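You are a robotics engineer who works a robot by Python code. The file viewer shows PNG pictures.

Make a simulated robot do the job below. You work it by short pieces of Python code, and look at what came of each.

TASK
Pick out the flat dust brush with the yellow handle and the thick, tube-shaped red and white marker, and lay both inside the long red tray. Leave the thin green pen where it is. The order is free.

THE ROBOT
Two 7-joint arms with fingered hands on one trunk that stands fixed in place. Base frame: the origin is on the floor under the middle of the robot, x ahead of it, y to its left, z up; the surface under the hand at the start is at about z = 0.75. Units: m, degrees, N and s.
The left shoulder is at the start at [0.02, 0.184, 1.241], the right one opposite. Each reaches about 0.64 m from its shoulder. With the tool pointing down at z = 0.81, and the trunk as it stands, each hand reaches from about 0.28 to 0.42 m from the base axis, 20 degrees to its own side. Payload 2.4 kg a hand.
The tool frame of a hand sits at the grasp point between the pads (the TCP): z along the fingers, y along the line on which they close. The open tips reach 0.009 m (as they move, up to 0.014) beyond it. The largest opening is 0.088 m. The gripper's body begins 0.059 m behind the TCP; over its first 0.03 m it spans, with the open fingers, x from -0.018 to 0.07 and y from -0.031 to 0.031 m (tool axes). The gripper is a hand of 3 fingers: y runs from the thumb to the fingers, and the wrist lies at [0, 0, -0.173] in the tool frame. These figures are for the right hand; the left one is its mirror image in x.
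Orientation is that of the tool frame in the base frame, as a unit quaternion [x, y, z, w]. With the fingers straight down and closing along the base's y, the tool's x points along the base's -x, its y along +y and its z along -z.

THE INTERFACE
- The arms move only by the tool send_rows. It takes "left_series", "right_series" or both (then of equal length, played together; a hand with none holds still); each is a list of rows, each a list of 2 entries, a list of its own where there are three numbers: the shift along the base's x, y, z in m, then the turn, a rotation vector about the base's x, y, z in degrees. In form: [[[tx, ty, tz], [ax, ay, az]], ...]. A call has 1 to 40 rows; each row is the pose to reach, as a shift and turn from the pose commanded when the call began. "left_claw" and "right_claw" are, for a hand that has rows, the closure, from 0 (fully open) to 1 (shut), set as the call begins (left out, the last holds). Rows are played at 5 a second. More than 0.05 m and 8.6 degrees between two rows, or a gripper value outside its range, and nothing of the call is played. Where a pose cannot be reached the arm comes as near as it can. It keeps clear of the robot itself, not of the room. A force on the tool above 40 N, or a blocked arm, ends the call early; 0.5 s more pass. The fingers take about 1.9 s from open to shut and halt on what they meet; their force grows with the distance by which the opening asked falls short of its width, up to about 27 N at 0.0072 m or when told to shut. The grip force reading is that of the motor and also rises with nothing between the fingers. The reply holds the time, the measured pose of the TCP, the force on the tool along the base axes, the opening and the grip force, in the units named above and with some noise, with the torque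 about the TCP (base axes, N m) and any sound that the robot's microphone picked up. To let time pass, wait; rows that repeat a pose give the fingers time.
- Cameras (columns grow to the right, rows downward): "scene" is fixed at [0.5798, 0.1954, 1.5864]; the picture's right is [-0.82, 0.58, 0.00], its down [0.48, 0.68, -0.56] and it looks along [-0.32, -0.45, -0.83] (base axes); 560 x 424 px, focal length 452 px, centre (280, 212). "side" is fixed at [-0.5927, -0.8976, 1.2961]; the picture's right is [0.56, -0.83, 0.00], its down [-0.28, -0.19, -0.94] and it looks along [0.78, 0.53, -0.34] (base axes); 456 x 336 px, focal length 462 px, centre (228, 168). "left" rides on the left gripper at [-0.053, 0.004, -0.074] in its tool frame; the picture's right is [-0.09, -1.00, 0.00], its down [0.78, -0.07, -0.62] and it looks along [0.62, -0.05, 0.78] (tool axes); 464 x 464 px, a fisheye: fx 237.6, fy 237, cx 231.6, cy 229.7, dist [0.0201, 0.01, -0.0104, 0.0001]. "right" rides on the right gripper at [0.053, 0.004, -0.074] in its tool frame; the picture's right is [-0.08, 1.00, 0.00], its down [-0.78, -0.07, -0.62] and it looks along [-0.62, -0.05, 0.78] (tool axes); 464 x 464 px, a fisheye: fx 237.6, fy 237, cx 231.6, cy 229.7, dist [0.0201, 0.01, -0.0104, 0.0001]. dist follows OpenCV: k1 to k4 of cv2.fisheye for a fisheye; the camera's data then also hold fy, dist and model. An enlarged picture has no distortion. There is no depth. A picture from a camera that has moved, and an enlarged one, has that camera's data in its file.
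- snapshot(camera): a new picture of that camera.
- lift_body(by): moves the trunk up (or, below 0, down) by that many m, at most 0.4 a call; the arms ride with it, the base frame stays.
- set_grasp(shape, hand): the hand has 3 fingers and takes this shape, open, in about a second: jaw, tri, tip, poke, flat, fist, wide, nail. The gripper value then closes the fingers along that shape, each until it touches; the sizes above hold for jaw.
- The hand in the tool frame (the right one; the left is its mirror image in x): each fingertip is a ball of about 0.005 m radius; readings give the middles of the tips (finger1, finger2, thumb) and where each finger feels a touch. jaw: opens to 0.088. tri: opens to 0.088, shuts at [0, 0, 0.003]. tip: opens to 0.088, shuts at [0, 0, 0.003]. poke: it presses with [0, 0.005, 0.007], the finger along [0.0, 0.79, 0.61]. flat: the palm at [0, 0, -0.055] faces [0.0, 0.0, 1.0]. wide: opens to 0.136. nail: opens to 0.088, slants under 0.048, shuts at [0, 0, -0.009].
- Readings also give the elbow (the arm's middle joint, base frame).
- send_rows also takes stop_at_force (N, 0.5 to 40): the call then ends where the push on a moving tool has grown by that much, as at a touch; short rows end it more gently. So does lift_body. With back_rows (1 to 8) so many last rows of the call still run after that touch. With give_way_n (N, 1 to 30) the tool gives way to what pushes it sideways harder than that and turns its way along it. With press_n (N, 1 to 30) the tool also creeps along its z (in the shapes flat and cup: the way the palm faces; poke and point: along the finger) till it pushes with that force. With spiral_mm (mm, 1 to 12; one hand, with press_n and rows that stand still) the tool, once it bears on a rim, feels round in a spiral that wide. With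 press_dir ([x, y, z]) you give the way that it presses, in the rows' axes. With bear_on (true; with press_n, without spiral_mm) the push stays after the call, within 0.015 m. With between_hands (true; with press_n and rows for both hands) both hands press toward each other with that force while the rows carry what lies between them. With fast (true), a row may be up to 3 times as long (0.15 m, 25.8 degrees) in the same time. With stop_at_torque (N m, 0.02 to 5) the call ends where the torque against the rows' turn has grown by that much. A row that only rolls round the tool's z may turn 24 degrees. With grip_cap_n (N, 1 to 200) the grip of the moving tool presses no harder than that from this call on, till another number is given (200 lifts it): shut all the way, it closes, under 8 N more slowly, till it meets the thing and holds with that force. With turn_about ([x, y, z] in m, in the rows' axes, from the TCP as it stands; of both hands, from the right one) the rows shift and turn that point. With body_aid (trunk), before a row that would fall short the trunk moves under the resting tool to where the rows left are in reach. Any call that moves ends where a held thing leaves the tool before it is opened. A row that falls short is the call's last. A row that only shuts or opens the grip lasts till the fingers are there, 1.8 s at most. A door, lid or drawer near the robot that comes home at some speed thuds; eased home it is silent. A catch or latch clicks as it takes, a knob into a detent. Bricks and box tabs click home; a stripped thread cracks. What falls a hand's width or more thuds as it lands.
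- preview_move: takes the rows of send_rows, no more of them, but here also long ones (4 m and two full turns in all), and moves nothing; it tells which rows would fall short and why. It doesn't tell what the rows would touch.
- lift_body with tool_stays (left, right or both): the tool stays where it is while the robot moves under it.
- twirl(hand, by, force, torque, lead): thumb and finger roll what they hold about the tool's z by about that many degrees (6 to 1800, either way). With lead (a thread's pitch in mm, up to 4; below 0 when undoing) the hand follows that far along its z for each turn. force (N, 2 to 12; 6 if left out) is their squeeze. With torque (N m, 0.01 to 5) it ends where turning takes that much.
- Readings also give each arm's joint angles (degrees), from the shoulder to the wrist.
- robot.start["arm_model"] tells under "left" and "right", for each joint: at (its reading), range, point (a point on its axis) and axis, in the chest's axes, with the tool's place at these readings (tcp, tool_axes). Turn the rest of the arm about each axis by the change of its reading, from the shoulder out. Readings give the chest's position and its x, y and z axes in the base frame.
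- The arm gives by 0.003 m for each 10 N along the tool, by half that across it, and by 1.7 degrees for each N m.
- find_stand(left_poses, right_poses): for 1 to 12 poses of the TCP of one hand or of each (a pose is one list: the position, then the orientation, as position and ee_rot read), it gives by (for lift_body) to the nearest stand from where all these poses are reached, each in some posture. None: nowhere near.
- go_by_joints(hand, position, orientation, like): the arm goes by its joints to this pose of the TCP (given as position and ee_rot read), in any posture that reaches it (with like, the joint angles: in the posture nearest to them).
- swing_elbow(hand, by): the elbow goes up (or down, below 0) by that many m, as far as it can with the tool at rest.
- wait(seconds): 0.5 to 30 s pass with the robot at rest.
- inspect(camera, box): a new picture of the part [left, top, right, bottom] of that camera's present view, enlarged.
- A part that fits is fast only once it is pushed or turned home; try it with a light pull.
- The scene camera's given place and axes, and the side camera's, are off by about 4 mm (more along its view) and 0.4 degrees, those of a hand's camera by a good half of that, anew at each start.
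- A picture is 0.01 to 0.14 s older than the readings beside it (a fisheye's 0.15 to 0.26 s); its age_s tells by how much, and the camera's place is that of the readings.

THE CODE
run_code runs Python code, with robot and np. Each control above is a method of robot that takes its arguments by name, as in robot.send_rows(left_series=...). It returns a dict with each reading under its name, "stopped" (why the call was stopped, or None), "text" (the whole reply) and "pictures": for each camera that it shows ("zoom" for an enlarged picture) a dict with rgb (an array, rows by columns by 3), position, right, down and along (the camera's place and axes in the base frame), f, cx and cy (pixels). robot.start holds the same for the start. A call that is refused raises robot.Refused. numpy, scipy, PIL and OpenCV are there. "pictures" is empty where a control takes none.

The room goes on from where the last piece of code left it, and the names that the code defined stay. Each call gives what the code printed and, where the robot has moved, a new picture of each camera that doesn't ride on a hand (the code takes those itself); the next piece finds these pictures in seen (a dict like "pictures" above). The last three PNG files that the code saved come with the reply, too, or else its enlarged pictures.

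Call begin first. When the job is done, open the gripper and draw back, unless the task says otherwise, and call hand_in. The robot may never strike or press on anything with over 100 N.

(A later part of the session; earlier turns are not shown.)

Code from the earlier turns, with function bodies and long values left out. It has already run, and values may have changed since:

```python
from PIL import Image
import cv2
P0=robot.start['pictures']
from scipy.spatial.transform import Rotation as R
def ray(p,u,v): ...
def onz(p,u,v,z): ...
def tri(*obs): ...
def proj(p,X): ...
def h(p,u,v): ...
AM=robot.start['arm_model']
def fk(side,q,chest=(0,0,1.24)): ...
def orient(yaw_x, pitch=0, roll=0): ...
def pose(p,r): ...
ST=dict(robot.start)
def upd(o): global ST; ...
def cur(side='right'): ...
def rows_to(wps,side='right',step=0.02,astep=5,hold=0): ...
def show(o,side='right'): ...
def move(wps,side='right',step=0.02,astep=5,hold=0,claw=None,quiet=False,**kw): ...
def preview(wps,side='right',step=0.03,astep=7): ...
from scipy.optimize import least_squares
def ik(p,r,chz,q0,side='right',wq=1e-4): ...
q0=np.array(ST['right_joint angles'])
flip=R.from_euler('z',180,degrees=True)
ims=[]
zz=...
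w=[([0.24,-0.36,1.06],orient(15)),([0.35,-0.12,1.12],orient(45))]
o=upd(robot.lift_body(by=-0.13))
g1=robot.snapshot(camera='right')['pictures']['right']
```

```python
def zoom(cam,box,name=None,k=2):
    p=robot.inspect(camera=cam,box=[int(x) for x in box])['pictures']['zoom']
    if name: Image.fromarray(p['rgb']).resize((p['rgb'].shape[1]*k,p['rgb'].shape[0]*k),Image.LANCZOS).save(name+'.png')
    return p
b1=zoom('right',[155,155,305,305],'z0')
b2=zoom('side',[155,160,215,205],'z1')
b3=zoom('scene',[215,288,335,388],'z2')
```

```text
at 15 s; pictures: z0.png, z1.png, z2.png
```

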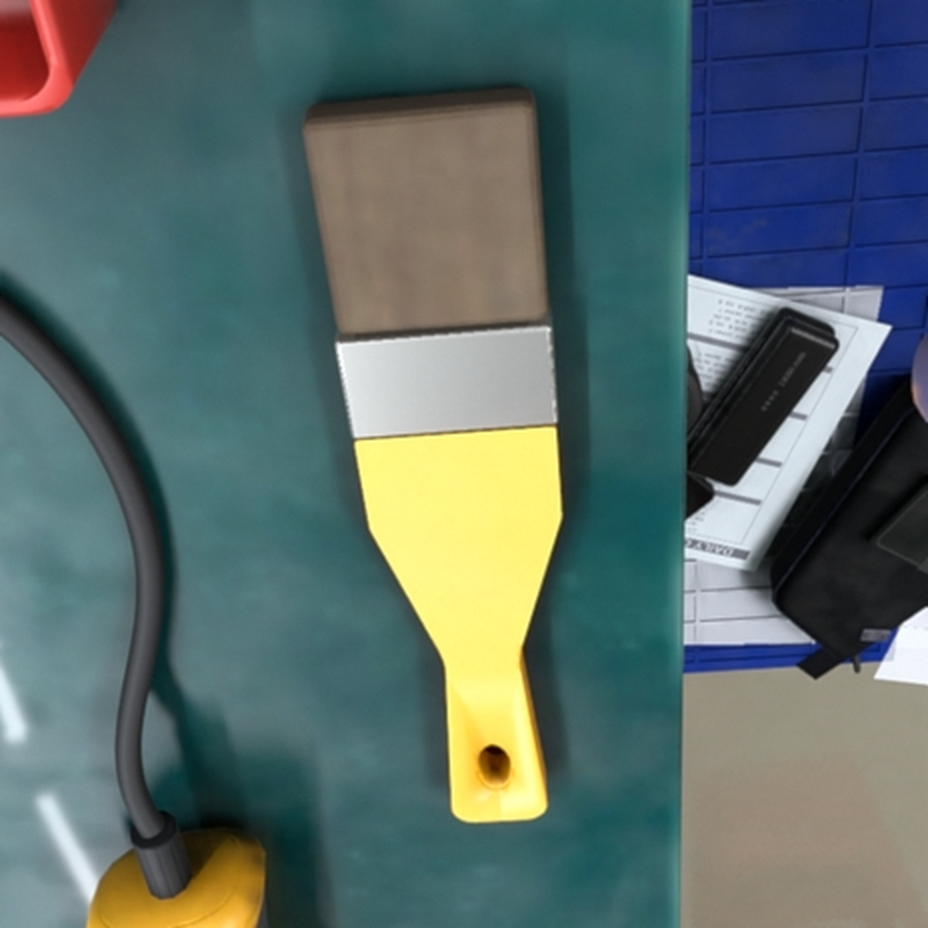

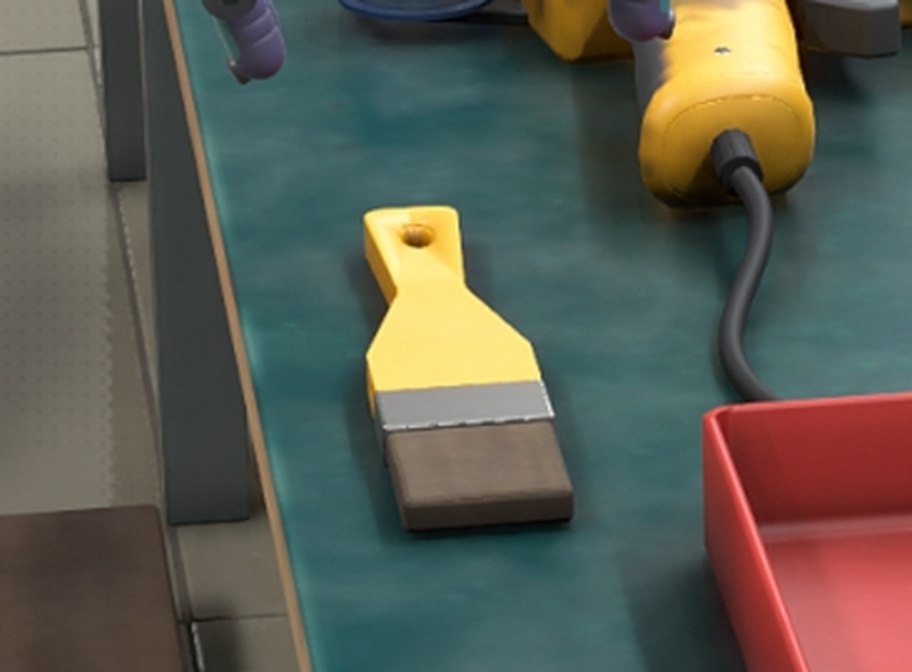

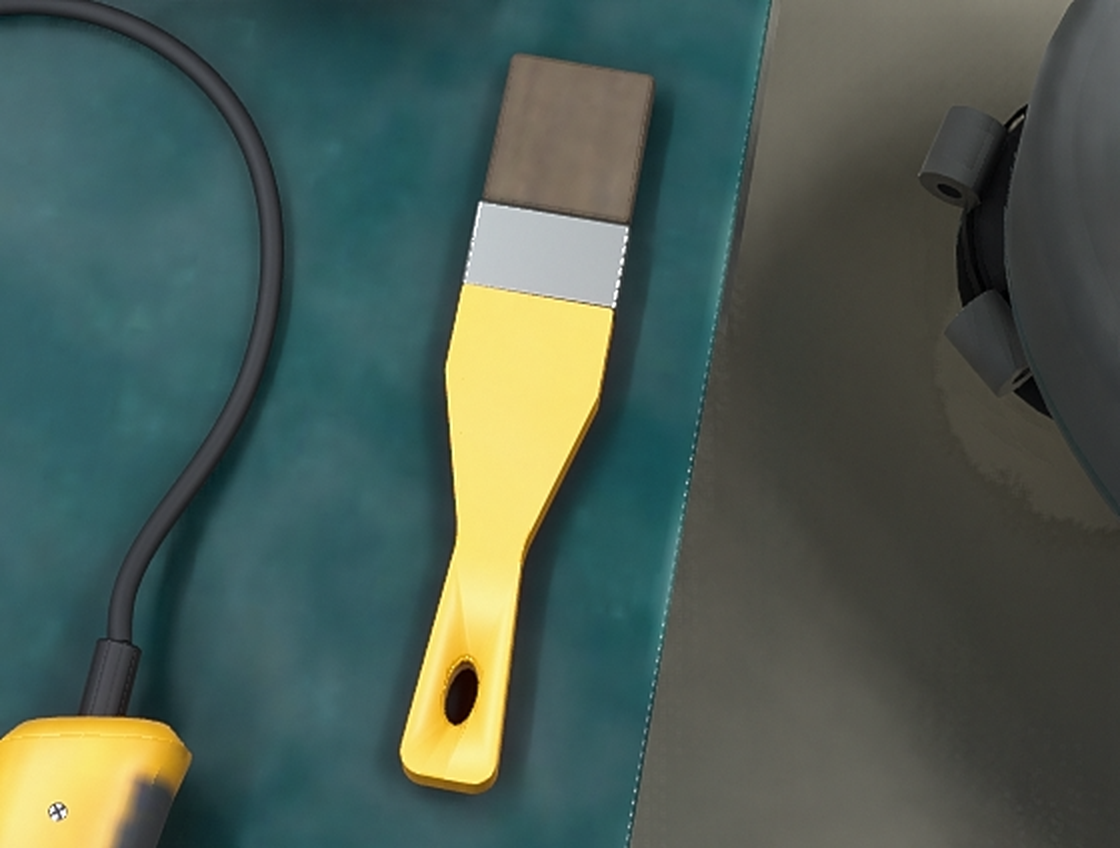

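```python
pts={'ferA_tray':[(336,342),(553,417),(480,202)],'ferA_edge':[(551,326),(384,428),(629,226)],
'ferB_tray':[(355,439),(541,381),(463,284)],'ferB_edge':[(556,426),(376,392),(613,309)],
'sh_tray':[(370,528),(531,344),(446,371)],'sh_edge':[(563,515),(368,355),(597,398)],
'neck_tray':[(444,664),(464,285),(457,532)],'neck_edge':[(521,654),(397,289),(525,545)],
'hole':[(494,767),(418,236),(462,690)]}
for k,(u1,u2,u3) in pts.items():
    print(k,tri(h(b1,*u1),h(b2,*u2),h(b3,*u3)),tri(h(b1,*u1),h(b3,*u3))[0],onz(b1,u1[0]/2,u1[1]/2,0.761))
print('tray',onz(g1,168/2,364/2,0.781),onz(g1,329/2,341/2,0.781))
print('thick px->m', 30/2/b2['f']*1.37/0.92)
```

```text
ferA_tray (array([ 0.4151, -0.0849,  0.7593]), [0.0048, 0.0049, 0.0007]) [ 0.4168 -0.0869  0.7576] [ 0.4165 -0.0897  0.761 ]
ferA_edge (array([ 0.3909, -0.0604,  0.7589]), [0.0043, 0.0047, 0.0005]) [ 0.3923 -0.0623  0.7571] [ 0.3919 -0.0653  0.761 ]
ferB_tray (array([ 0.429 , -0.0709,  0.7593]), [0.0046, 0.005, 0.0007]) [ 0.4307 -0.0728  0.758 ] [ 0.4302 -0.0755  0.761 ]
ferB_edge (array([ 0.4051, -0.0465,  0.7589]), [0.0042, 0.0047, 0.0005]) [ 0.4066 -0.0484  0.7577] [ 0.4062 -0.0513  0.761 ]
sh_tray (array([ 0.4433, -0.0566,  0.7594]), [0.0046, 0.0048, 0.0005]) [ 0.4451 -0.0585  0.7582] [ 0.4446 -0.0614  0.761 ]
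sh_edge (array([ 0.4196, -0.0321,  0.7588]), [0.004, 0.0045, 0.0006]) [ 0.421  -0.0339  0.7575] [ 0.4201 -0.0371  0.761 ]
neck_tray (array([ 0.4612, -0.0249,  0.7601]), [0.0045, 0.0054, 0.0009]) [ 0.463  -0.0269  0.7598] [ 0.4633 -0.0289  0.761 ]
neck_edge (array([ 0.4508, -0.0145,  0.7595]), [0.0042, 0.0049, 0.0008]) [ 0.4524 -0.0164  0.7583] [ 0.4516 -0.0193  0.761 ]
hole (array([0.4792, 0.0031, 0.7596]), [0.0043, 0.0049, 0.0007]) [0.4808 0.0012 0.7595] [ 0.4808 -0.0012  0.761 ]
tray [ 0.4504 -0.1986  0.781 ] [ 0.3973 -0.1439  0.781 ]
thick px->m 0.006481243187598402
at 15 s; pictures: none, as the robot has not moved
```

```python
o=upd(robot.send_rows(right_series=[[[0,0,0],[0,0,0]]]*3,right_claw=0.8)); show(o)
g2=robot.snapshot(camera='right')['pictures']['right']
Image.fromarray(g2['rgb']).resize((928,928),Image.LANCZOS).save('z0.png')
u,v=proj(P0['side'],cur()[0]+[0,0,0.03])
s1=zoom('side',[u-38,v-28,u+38,v+28],'z1')
print(proj(s1,cur()[0])*2, s1['f'], np.linalg.norm(cur()[0]-s1['position']))
def tips(side='right'):
    p,r=cur(side); return p+r.apply(np.array(ST[side+'_fingertips']))
for t in tips(): print(proj(g2,t)*2,proj(s1,t)*2)
```

```text
t 16.6 stopped None
   position [0.3496, -0.1186, 0.8724]
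   ee_rot [-0.382, 0.924, -0.001, 0.002]
   contact_force [-0.8, 0.2, -0.1]
   ft_torque [-0.01, 0.01, 0.01]
   finger_gap 0.0161
   grasp_force 0.1
   fingertips [[0.0077, 0.0137, 0.0039], [-0.0082, 0.0133, 0.0037], [-0.0001, -0.0151, 0.0025]]
   joint angles [147.0, -23.3, -6.6, 98.7, -150.1, 52.0, 33.0]
   elbow [0.1616, -0.0913, 1.165]
   chest [-0.0004, 0.0007, 0.9908]
  * left_mean force [0.08, -0.13, -0.23]
  * right_mean force [0.07, -0.2, 0.1]
  * right joints allow a turn about the tool's z of [140.0, -210.0]
[467.593  462.9601] 2769.5 1.2939443496534153
[525.8012 388.0261] [412.4936 493.5367]
[524.5435 455.8831] [407.7203 470.121 ]
[379.5698 437.1444] [532.4937 468.7647]
at 17 s; pictures: scene, side, z0.png, z1.png
```

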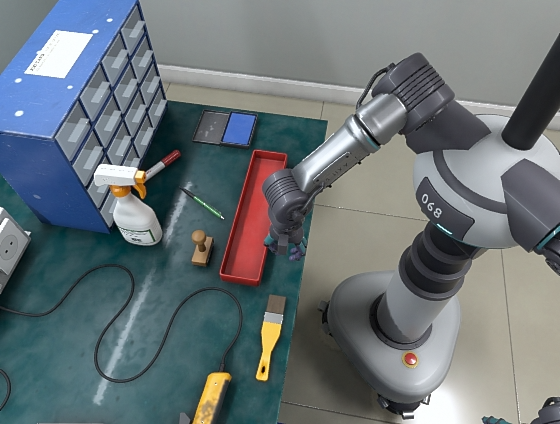

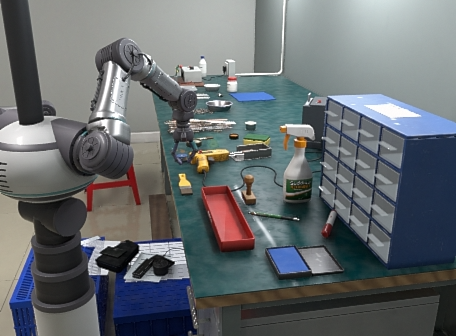

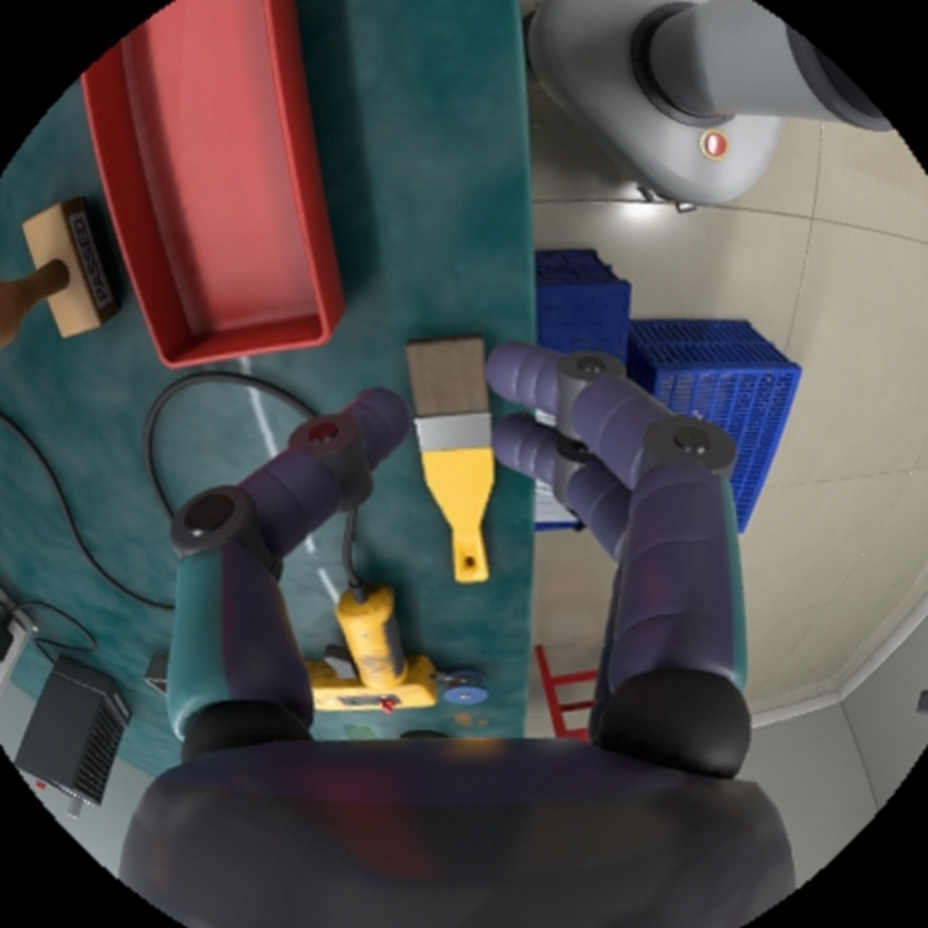

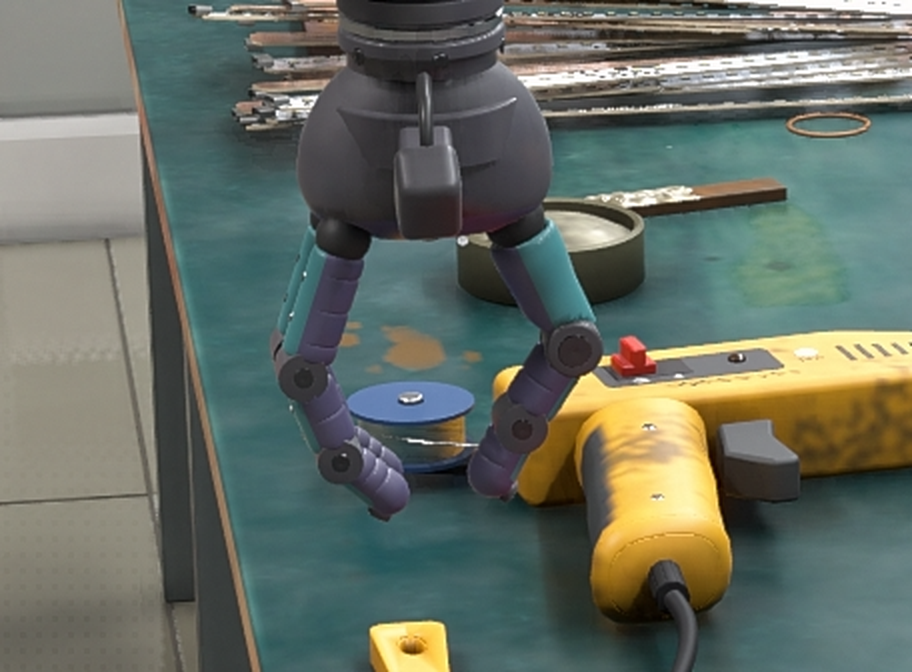

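```python
o=upd(robot.lift_body(by=-0.045))
neck=np.array([0.4575,-0.0240,0.76])
rb=orient(45,7)
w=[([0.445,-0.0365,0.805],rb)]
preview(w+[(neck,rb),(neck+[0,0,-0.005],rb)])
o=move(w,step=0.015,claw=0.6,hold=1)
g3=robot.snapshot(camera='right')['pictures']['right']
Image.fromarray(g3['rgb']).resize((928,928),Image.LANCZOS).save('z0.png')
```

```text
every row is in reach
right fingertips at the last pose, as now bent (base frame): [[0.442, -0.02, 0.751], [0.454, -0.009, 0.753], [0.468, -0.035, 0.753]]
t 20.2 stopped None
   position [0.4459, -0.0368, 0.8062]
   ee_rot [-0.382, 0.922, 0.024, 0.051]
   contact_force [0.1, 0.4, 0.1]
   ft_torque [0.01, 0.0, -0.04]
   finger_gap 0.0337
   grasp_force 0.0
   fingertips [[0.0084, 0.022, 0.0037], [-0.0076, 0.0215, 0.0042], [0.0003, -0.0231, 0.003]]
   joint angles [121.1, -24.6, -9.9, 53.8, -152.5, 63.3, 50.4]
   elbow [0.223, -0.0872, 1.0374]
   chest [0.0001, 0.0004, 0.9466]
  * right joints allow a turn about the tool's z of [120.0, -220.0]
at 20 s; pictures: scene, side, z0.png
```

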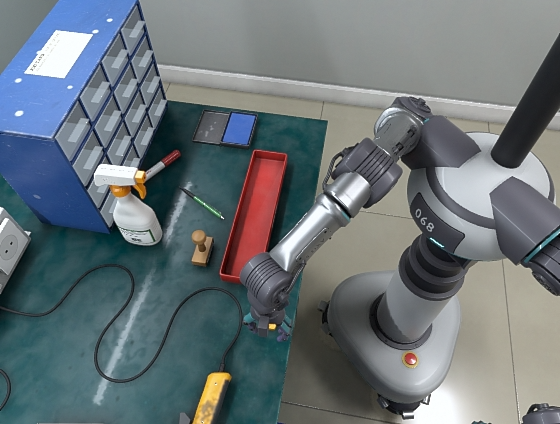

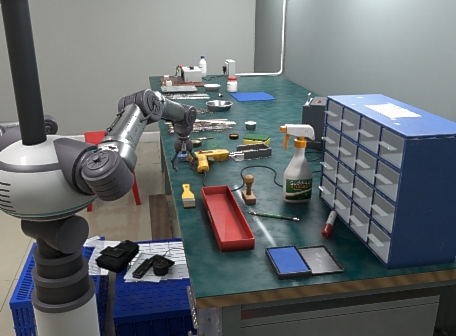

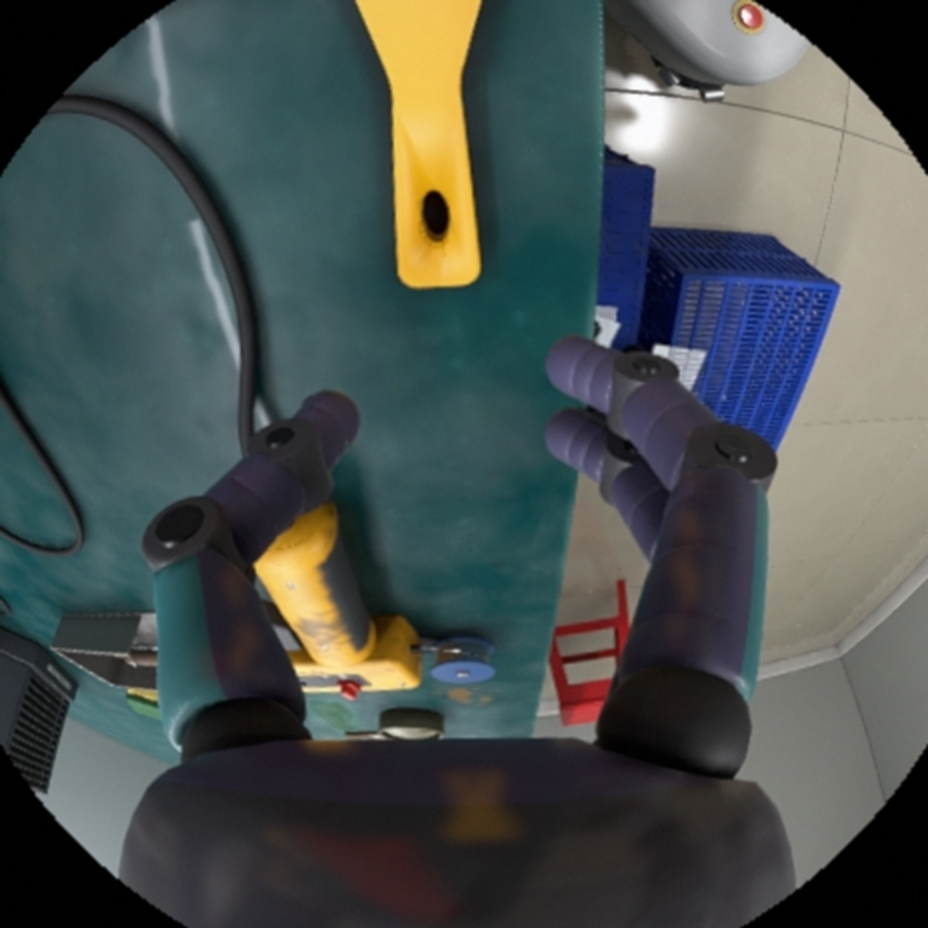

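```python
for k,(u,v) in {'neck_tray':(392,95),'neck_edge':(461,88),'hole':(435,214),'end':(440,287)}.items(): print(k,onz(g3,u/2,v/2,0.759))
s2=zoom('side',[150,160,230,220],'z1')
sc=robot.snapshot(camera='scene')['pictures']['scene']
sd=robot.snapshot(camera='side')['pictures']['side']
df=np.abs(cv2.GaussianBlur(sc['rgb'],(0,0),1).astype(int)-cv2.GaussianBlur(P0['scene']['rgb'],(0,0),1).astype(int)).max(2)
df2=np.abs(cv2.GaussianBlur(sd['rgb'],(0,0),1).astype(int)-cv2.GaussianBlur(P0['side']['rgb'],(0,0),1).astype(int)).max(2)
im=np.zeros((424,560+456),np.uint8); im[:,:560]=np.clip(df*3,0,255); im[:336,560:]=np.clip(df2*3,0,255)
Image.fromarray(im).save('z2.png')
```

```text
neck_tray [ 0.4096 -0.0858  0.759 ]
neck_edge [ 0.3991 -0.0751  0.759 ]
hole [ 0.4263 -0.0602  0.759 ]
end [ 0.441  -0.0469  0.759 ]
at 20 s; pictures: z1.png, z2.png
```

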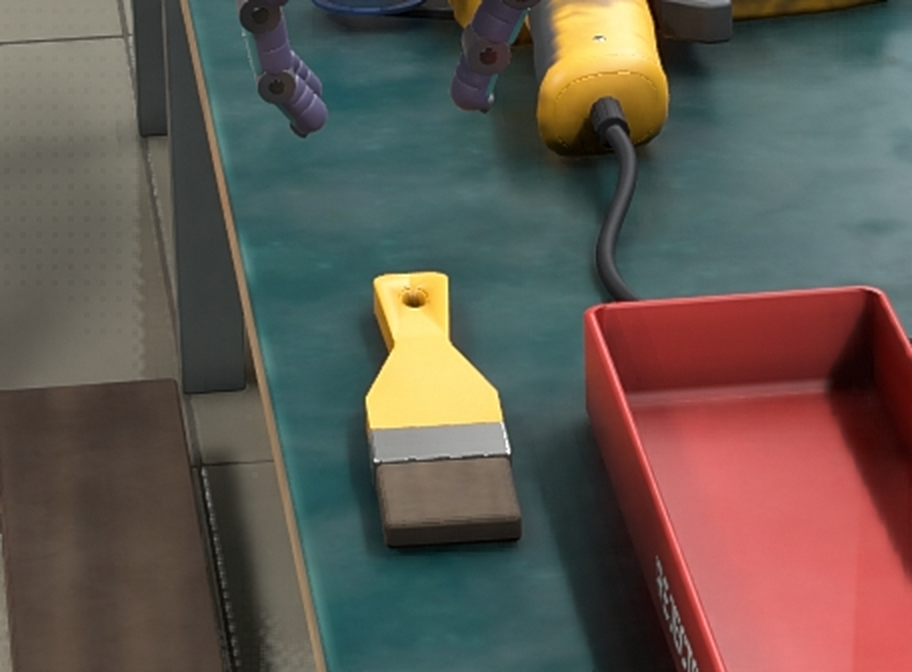

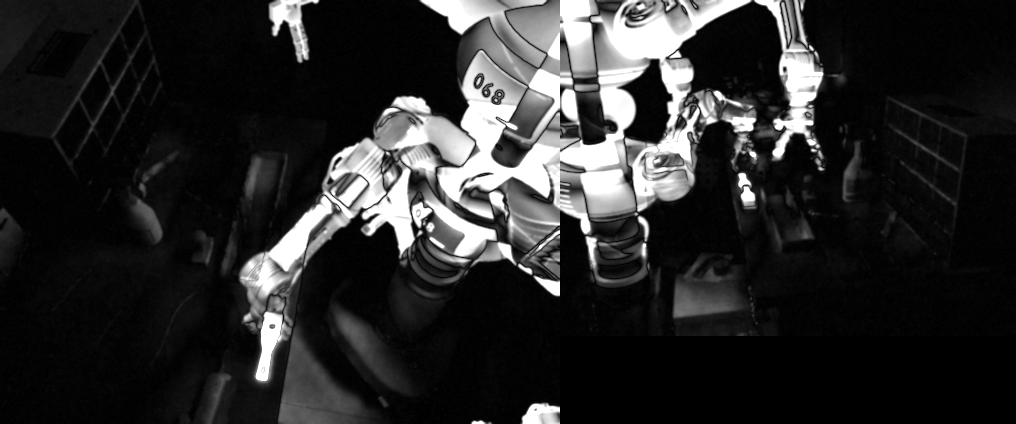

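```python
rb=orient(43.5,0)
neck=np.array([0.4045,-0.0803,0.76])
o=move([([neck[0],neck[1],0.80],rb)],step=0.015,hold=2)
g4=robot.snapshot(camera='right')['pictures']['right']
def annot(p,pts,name,k=2):
    im=np.array(Image.fromarray(p['rgb']).resize((p['rgb'].shape[1]*k,p['rgb'].shape[0]*k),Image.LANCZOS))
    for X in pts:
        u,v=proj(p,X)*k; cv2.drawMarker(im,(int(round(u)),int(round(v))),(255,0,255),cv2.MARKER_CROSS,12,1)
    Image.fromarray(im).save(name+'.png')
annot(g4,[np.r_[t[:2],0.759] for t in tips()]+[np.r_[cur()[0][:2],0.759]],'z0')
```

```text
t 21.7 stopped None
   position [0.404, -0.0801, 0.7997]
   ee_rot [-0.372, 0.928, 0.001, 0.004]
   contact_force [0.2, -0.7, 0.5]
   ft_torque [-0.03, -0.01, -0.02]
   finger_gap 0.0337
   grasp_force 0.1
   fingertips [[0.0084, 0.022, 0.0037], [-0.0076, 0.0215, 0.0042], [0.0003, -0.0231, 0.003]]
   joint angles [131.1, -23.9, -7.2, 75.1, -154.6, 57.2, 45.7]
   elbow [0.2014, -0.0888, 1.0732]
   chest [0.0001, 0.0003, 0.9464]
  * left_mean force [-0.58, 0.12, 0.68]
  * right_mean force [-0.5, -0.34, 0.08]
  * right joints allow a turn about the tool's z of [120.0, -220.0]
at 22 s; pictures: scene, side, z0.png
```

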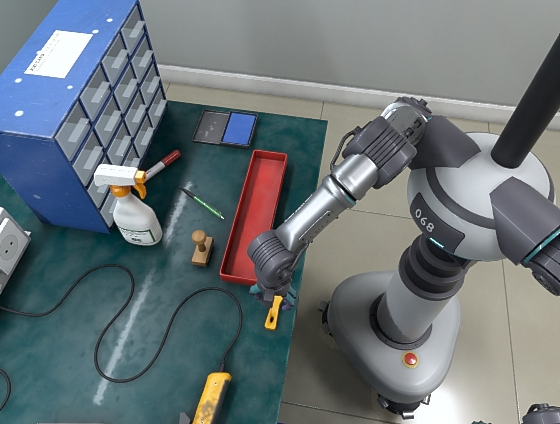

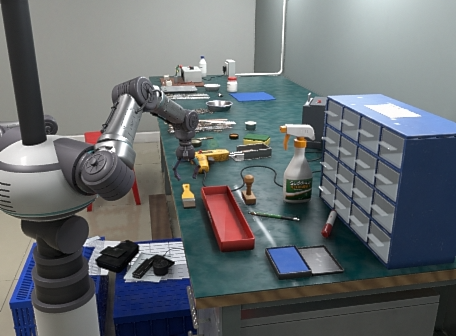

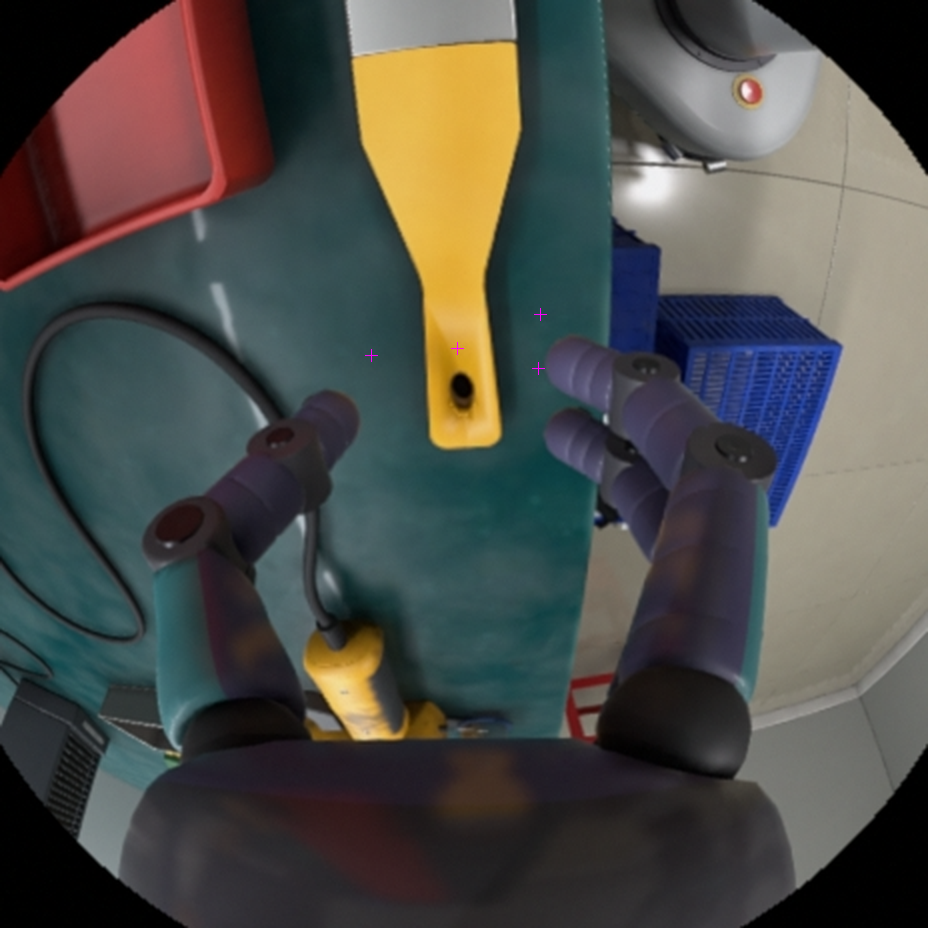

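```python
for k,(u,v) in {'neck_tray':(423,290),'neck_edge':(485,284),'hole':(461,389),'end':(466,448),'ferB_t':(352,58),'ferB_e':(516,42)}.items(): print(k,onz(g4,u/2,v/2,0.759))
print('hole',tri(h(g4,461,389),h(g3,435,214)))
print('tray corner',onz(g4,215/2,198/2,0.781),onz(g1,329/2,341/2,0.781))
print('scene end now',onz(seen['scene'],270,328,0.757),'start',onz(P0['scene'],262,379,0.757))
o=upd(robot.wait(seconds=2))
g5=robot.snapshot(camera='right')['pictures']['right']
annot(g5,[np.r_[t[:2],0.759] for t in tips()]+[np.r_[cur()[0][:2],0.759]],'z0')
s3=zoom('side',[150,160,230,220],'z1')
c3=zoom('scene',[225,255,325,345],'z2')
```

```text
neck_tray [ 0.3965 -0.0968  0.759 ]
neck_edge [ 0.3856 -0.0858  0.759 ]
hole [ 0.4131 -0.0713  0.759 ]
end [ 0.4283 -0.0572  0.759 ]
ferB_t [ 0.3606 -0.1438  0.759 ]
ferB_e [ 0.3364 -0.1181  0.759 ]
hole (array([ 0.4388, -0.0519,  0.7043]), [0.0007, 0.0007])
tray corner [ 0.3975 -0.1463  0.781 ] [ 0.3973 -0.1439  0.781 ]
scene end now [ 0.4265 -0.054   0.757 ] start [0.4907 0.0142 0.757 ]
at 24 s; pictures: scene, side, z0.png, z1.png, z2.png
```

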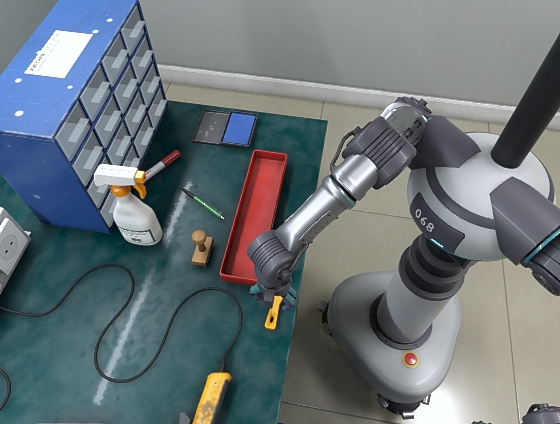

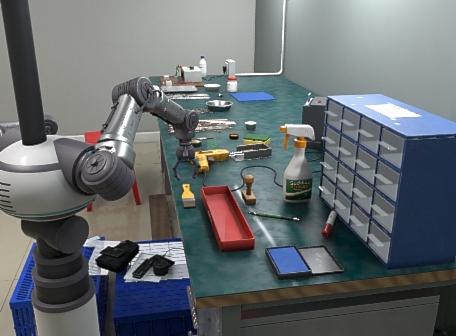

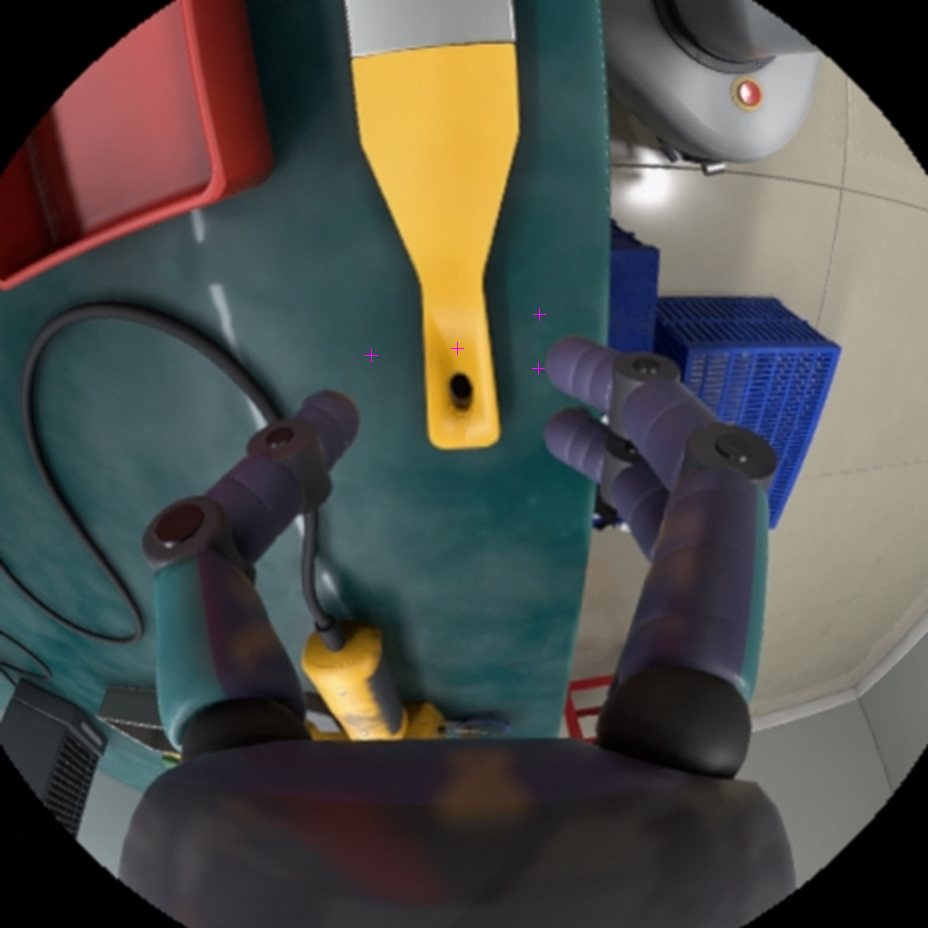

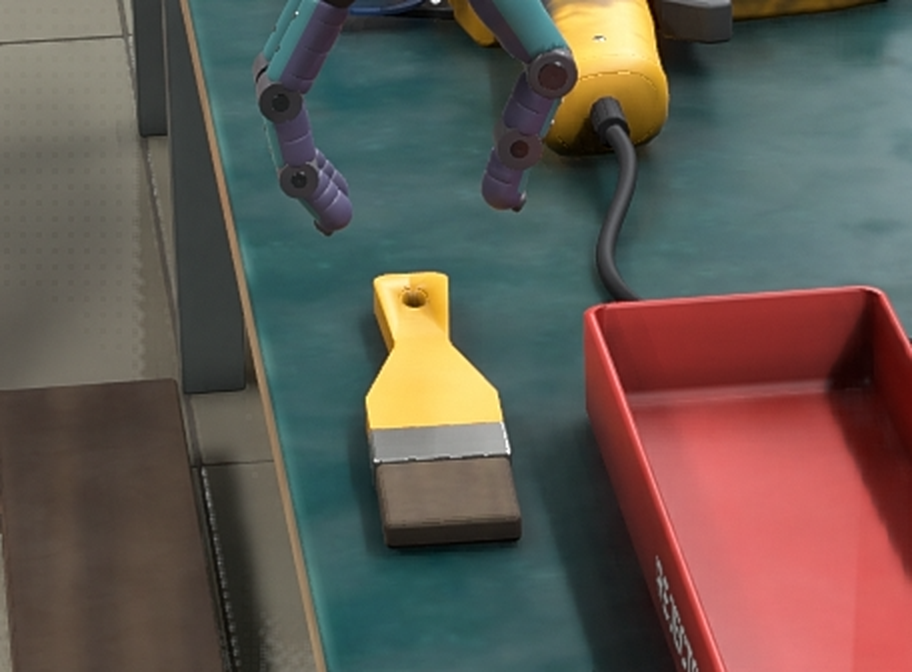

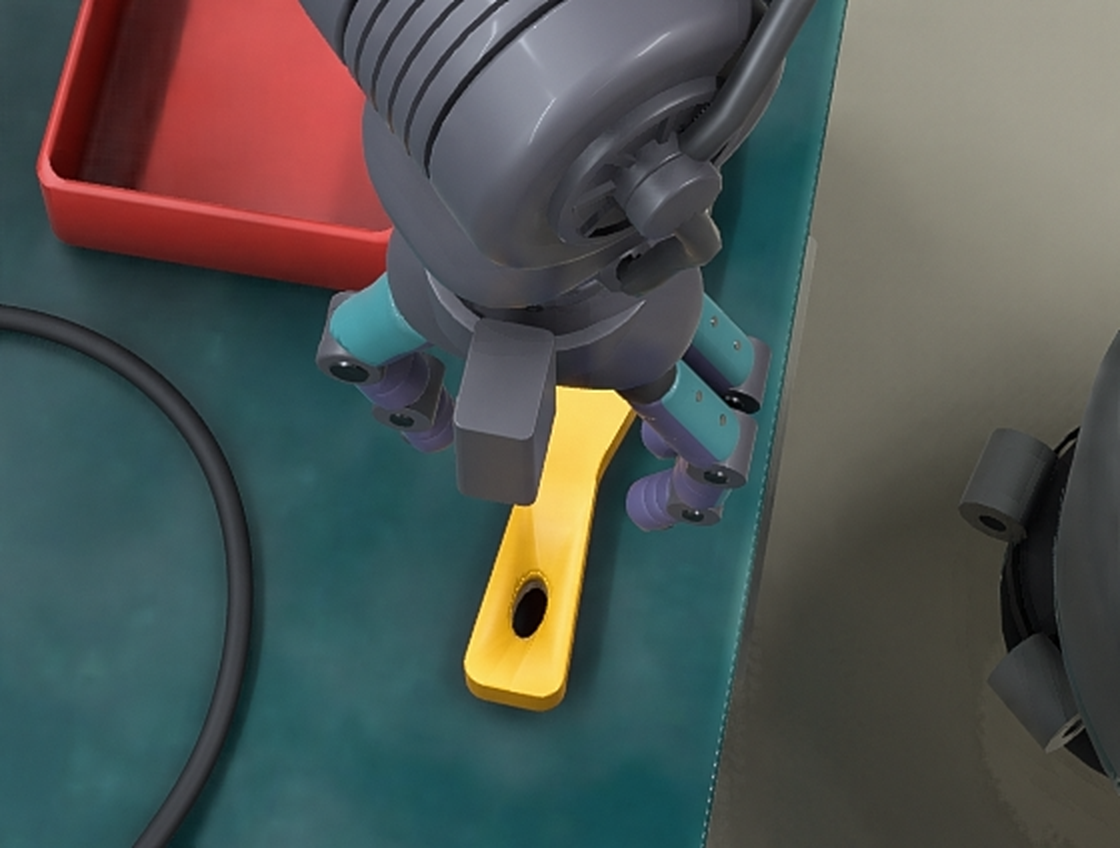

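```python
p,r=cur()
def ontoolplane(pic,u,v,axis=1,val=0):
    p,r=cur(); o,d=ray(pic,u,v); o=r.inv().apply(o-p); d=r.inv().apply(d); return o+d*(val-o[axis])/d[axis]
for t in tips(): print('tip',proj(c3,t)*2)
for X in [(0.06,0,-0.08),(-0.05,0,-0.08),(-0.03,0,-0.1),(0,0,-0.173),(-0.06,0,-0.06)]: print(X,proj(c3,p+r.apply(X))*2)
rb=orient(45,0)
ax=np.array([np.cos(np.radians(45)),np.sin(np.radians(45)),0])
neck=np.array([0.391,-0.0913,0.76])+0.002*ax
o=move([([neck[0],neck[1],0.775],rb)],step=0.012,hold=1)
g6=robot.snapshot(camera='right')['pictures']['right']
annot(g6,[np.r_[t[:2],0.759] for t in tips()]+[np.r_[cur()[0][:2],0.759]],'z0')
u,v=proj(P0['side'],cur()[0]+[0,0,0.06])
s4=zoom('side',[u-50,v-37,u+50,v+37],'z1')
```

```text
tip [646.3617 432.1826]
tip [628.572 508.08 ]
tip [414.2788 427.3761]
(0.06, 0, -0.08) [586.7695 -18.0554]
(-0.05, 0, -0.08) [464.1909 526.4778]
(-0.03, 0, -0.1) [485.4483 374.5655]
(0, 0, -0.173) [513.7676  22.0168]
(-0.06, 0, -0.06) [455.2794 622.2805]
t 24.7 stopped None
   position [0.3926, -0.0901, 0.7747]
   ee_rot [-0.383, 0.924, -0.001, 0.001]
   contact_force [0.6, 0.8, 0.5]
   ft_torque [0.03, 0.01, 0.01]
   finger_gap 0.0337
   grasp_force 0.1
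   fingertips [[0.0084, 0.022, 0.0037], [-0.0076, 0.0215, 0.0042], [0.0003, -0.0231, 0.003]]
   joint angles [130.2, -23.6, -6.6, 81.3, -153.8, 50.7, 41.7]
   elbow [0.205, -0.0892, 1.0682]
   chest [0.0, 0.0004, 0.9464]
  * right joints allow a turn about the tool's z of [130.0, -220.0]
at 25 s; pictures: scene, side, z0.png, z1.png
```

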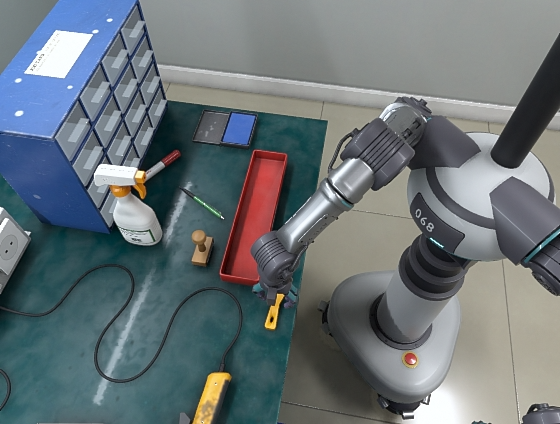

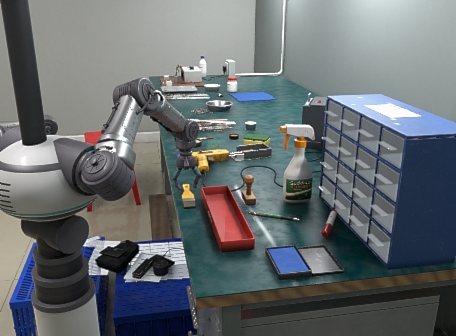

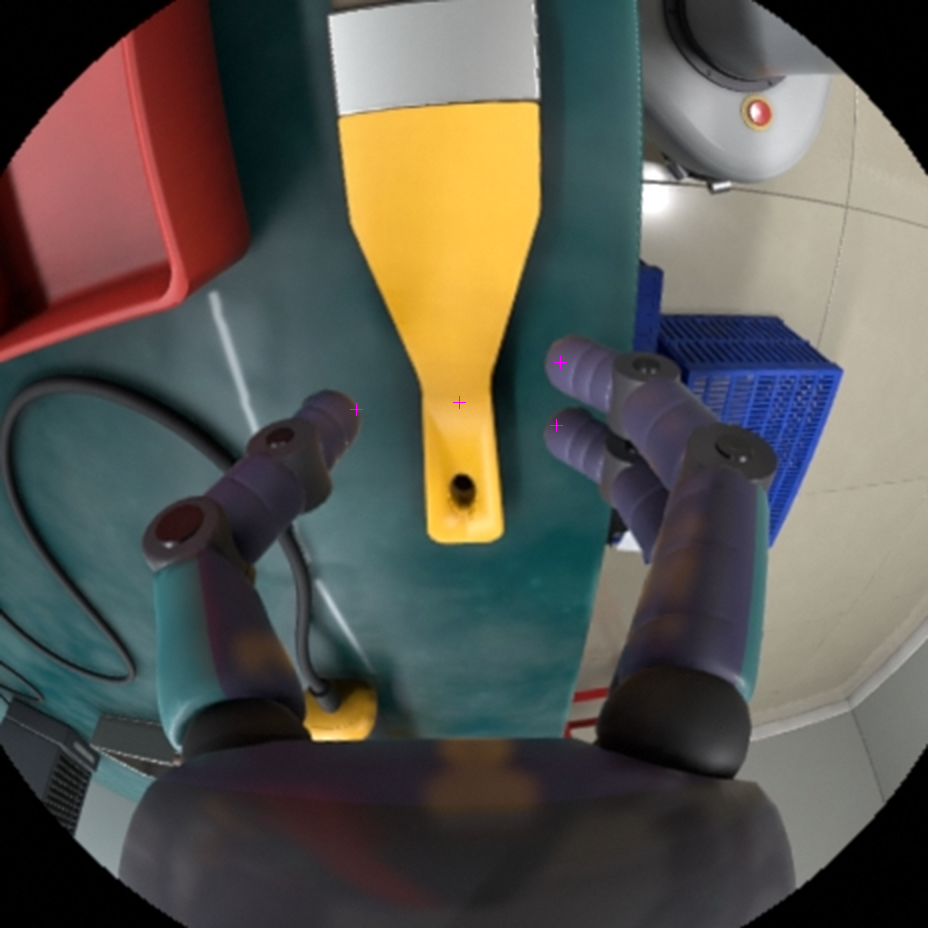

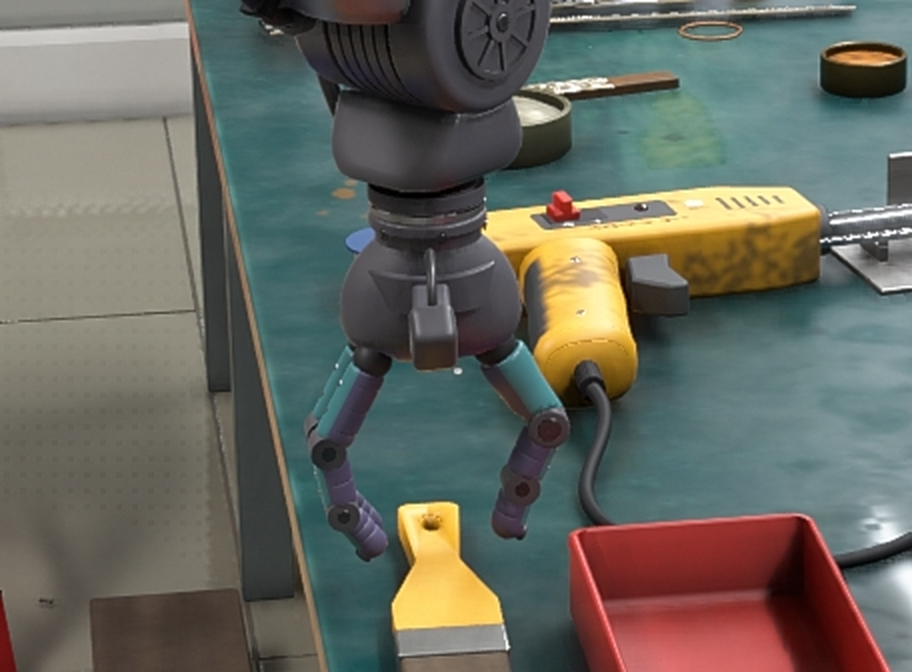

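```python
o=move([([neck[0],neck[1],0.754],rb)],step=0.002,stop_at_force=2.5)
print(o['text'])
g7=robot.snapshot(camera='right')['pictures']['right']
annot(g7,list(tips()),'z0')
u,v=proj(P0['side'],cur()[0]+[0,0,0.01])
s4=zoom('side',[u-38,v-28,u+38,v+28],'z1')
```

```text
t 27.2 stopped stopped in row 10 (right hand): the force on the tool changed by as much as was asked; the commanded pose now lies on the row's line, as far along as the tool got
   position [0.3918, -0.09, 0.7595]
   ee_rot [-0.385, 0.923, -0.001, -0.001]
   contact_force [0.1, 0.8, 0.0]
   ft_torque [0.01, 0.05, -0.04]
   finger_gap 0.0342
   grasp_force 0.1
   fingertips [[0.0083, 0.0231, 0.0048], [-0.0073, 0.0229, 0.0044], [0.0003, -0.0231, 0.003]]
   joint angles [127.8, -23.9, -7.0, 81.0, -153.2, 48.8, 41.4]
   elbow [0.2092, -0.0889, 1.0613]
   chest [0.0, 0.0004, 0.9464]
  * right_touch [[0.0066, 0.023, 0.009], [-0.0073, 0.0233, 0.01], None]
  * right joints allow a turn about the tool's z of [130.0, -220.0]
  * stopped in row 10 (right hand) the force on the tool changed by as much as was asked; the commanded pose now lies on the row's line, as far along as the tool got
time: 27.2
left_position: [0.2381, 0.3308, 0.7558]
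left_ee_rot: [0.0, 1.0, 0.0, -0.001]
left_contact_force: [0.3, -0.6, 0.8]
left_ft_torque: [0.01, 0.04, 0.01]
left_finger_gap: 0.0878
left_grasp_force: 0.1
left_shape: jaw
left_fingertips: [[-0.0079, 0.0497, 0.0022], [0.0082, 0.0493, 0.0026], [-0.0001, -0.0497, 0.0035]]
left_joint angles: [150.8, 94.8, 27.4, 123.8, 85.5, 90.8, -58.5]
left_elbow: [0.0374, 0.4218, 0.9295]
right_position: [0.3918, -0.09, 0.7595]
right_ee_rot: [-0.385, 0.923, -0.001, -0.001]
right_contact_force: [0.1, 0.8, 0.0]
right_ft_torque: [0.01, 0.05, -0.04]
right_finger_gap: 0.0342
right_grasp_force: 0.1
right_shape: jaw
right_fingertips: [[0.0083, 0.0231, 0.0048], [-0.0073, 0.0229, 0.0044], [0.0003, -0.0231, 0.003]]
right_touch: [[0.0066, 0.023, 0.009], [-0.0073, 0.0233, 0.01], -]
right_joint angles: [127.8, -23.9, -7.0, 81.0, -153.2, 48.8, 41.4]
right_elbow: [0.2092, -0.0889, 1.0613]
right joints allow a turn about the tool's z of: [130.0, -220.0]
trunk travel left (down, up): [-0.16, 0.67]
chest position: [0.0, 0.0004, 0.9464]
chest axes: [[1.0, 0.0, -0.0002], [0.0, 1.0, -0.0002], [0.0002, 0.0002, 1.0]]
stopped in row 10 (right hand): the force on the tool changed by as much as was asked; the commanded pose now lies on the row's line, as far along as the tool got
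at 27 s; pictures: scene, side, z0.png, z1.png
```

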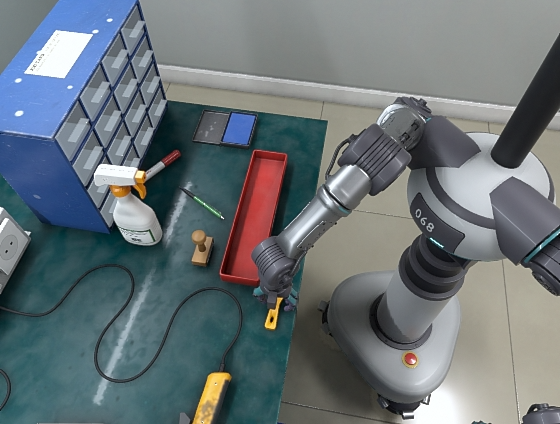

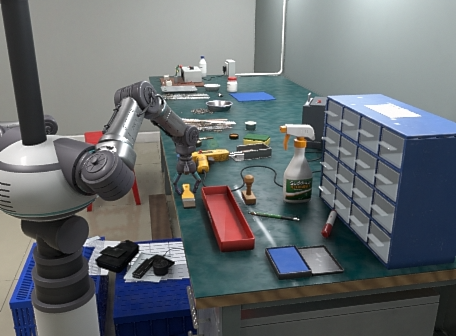

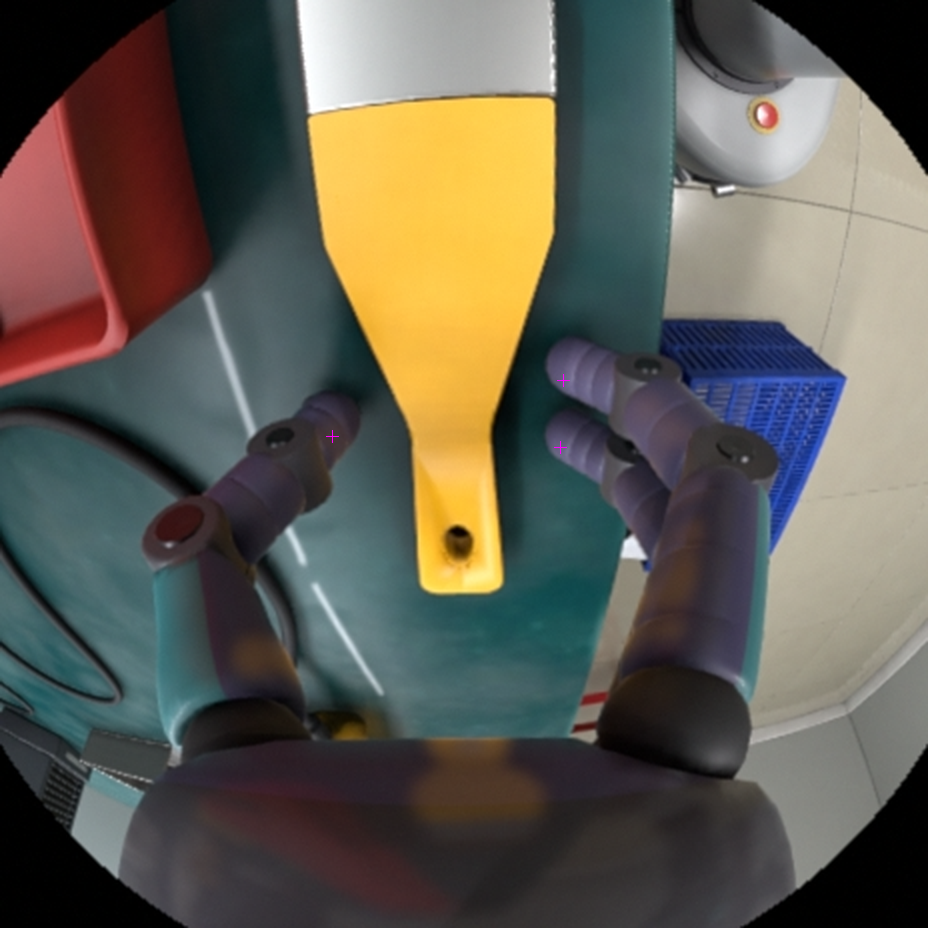

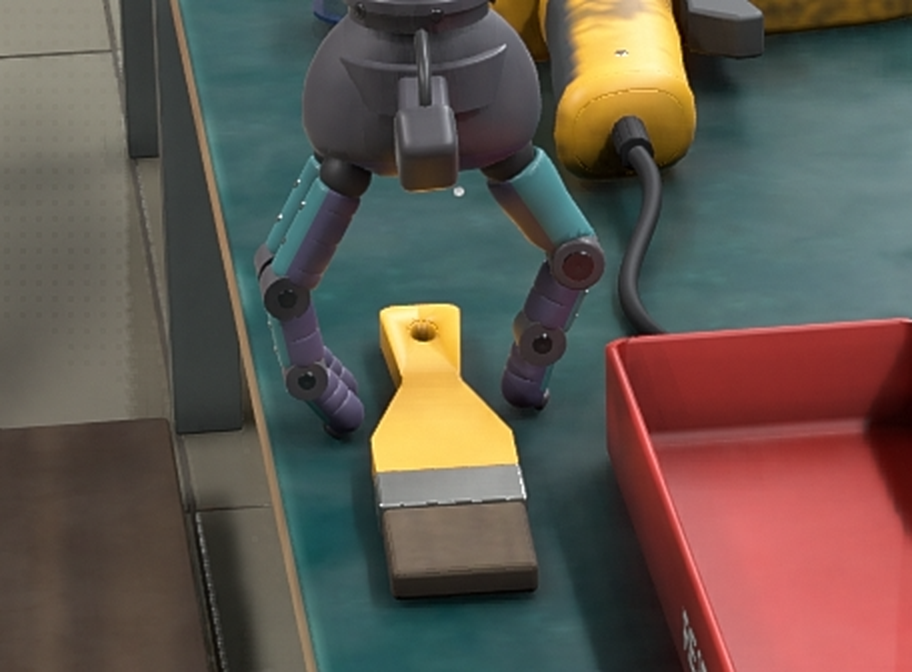

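```python
p,r=cur()
o=move([(p+[0,0,0.002],r),(p+0.004*ax+[0,0,0.002],r),(p+0.004*ax+[0,0,0.0005],r)],step=0.004,hold=1,quiet=True)
o=upd(robot.send_rows(right_series=[[[0,0,0],[0,0,0]]]*6,right_claw=1.0,grip_cap_n=15)); show(o)
g8=robot.snapshot(camera='right')['pictures']['right']
annot(g8,[],'z0')
u,v=proj(P0['side'],cur()[0]+[0,0,0.01])
s4=zoom('side',[u-38,v-28,u+38,v+28],'z1')
```

```text
t 29.9 stopped None
   position [0.3952, -0.0879, 0.7605]
   ee_rot [-0.385, 0.923, -0.001, -0.001]
   contact_force [-0.3, -0.3, 0.2]
   ft_torque [-0.01, 0.0, -0.01]
   finger_gap 0.0218
   grasp_force 15.2
   fingertips [[0.008, 0.0182, 0.0044], [-0.0075, 0.0161, 0.0041], [0.0, -0.017, 0.0031]]
   joint angles [127.2, -24.2, -7.3, 79.7, -153.2, 49.6, 41.9]
   elbow [0.2127, -0.0915, 1.0574]
   chest [0.0, 0.0004, 0.9464]
  * left_mean force [0.17, 0.17, -0.28]
  * right_mean force [-0.08, 0.14, 0.16]
  * right_touch [[0.0078, 0.0147, 0.0038], [-0.0067, 0.0132, 0.004], [0.0001, -0.0135, 0.0031]]
  * right joints allow a turn about the tool's z of [130.0, -220.0]
at 30 s; pictures: scene, side, z0.png, z1.png
```

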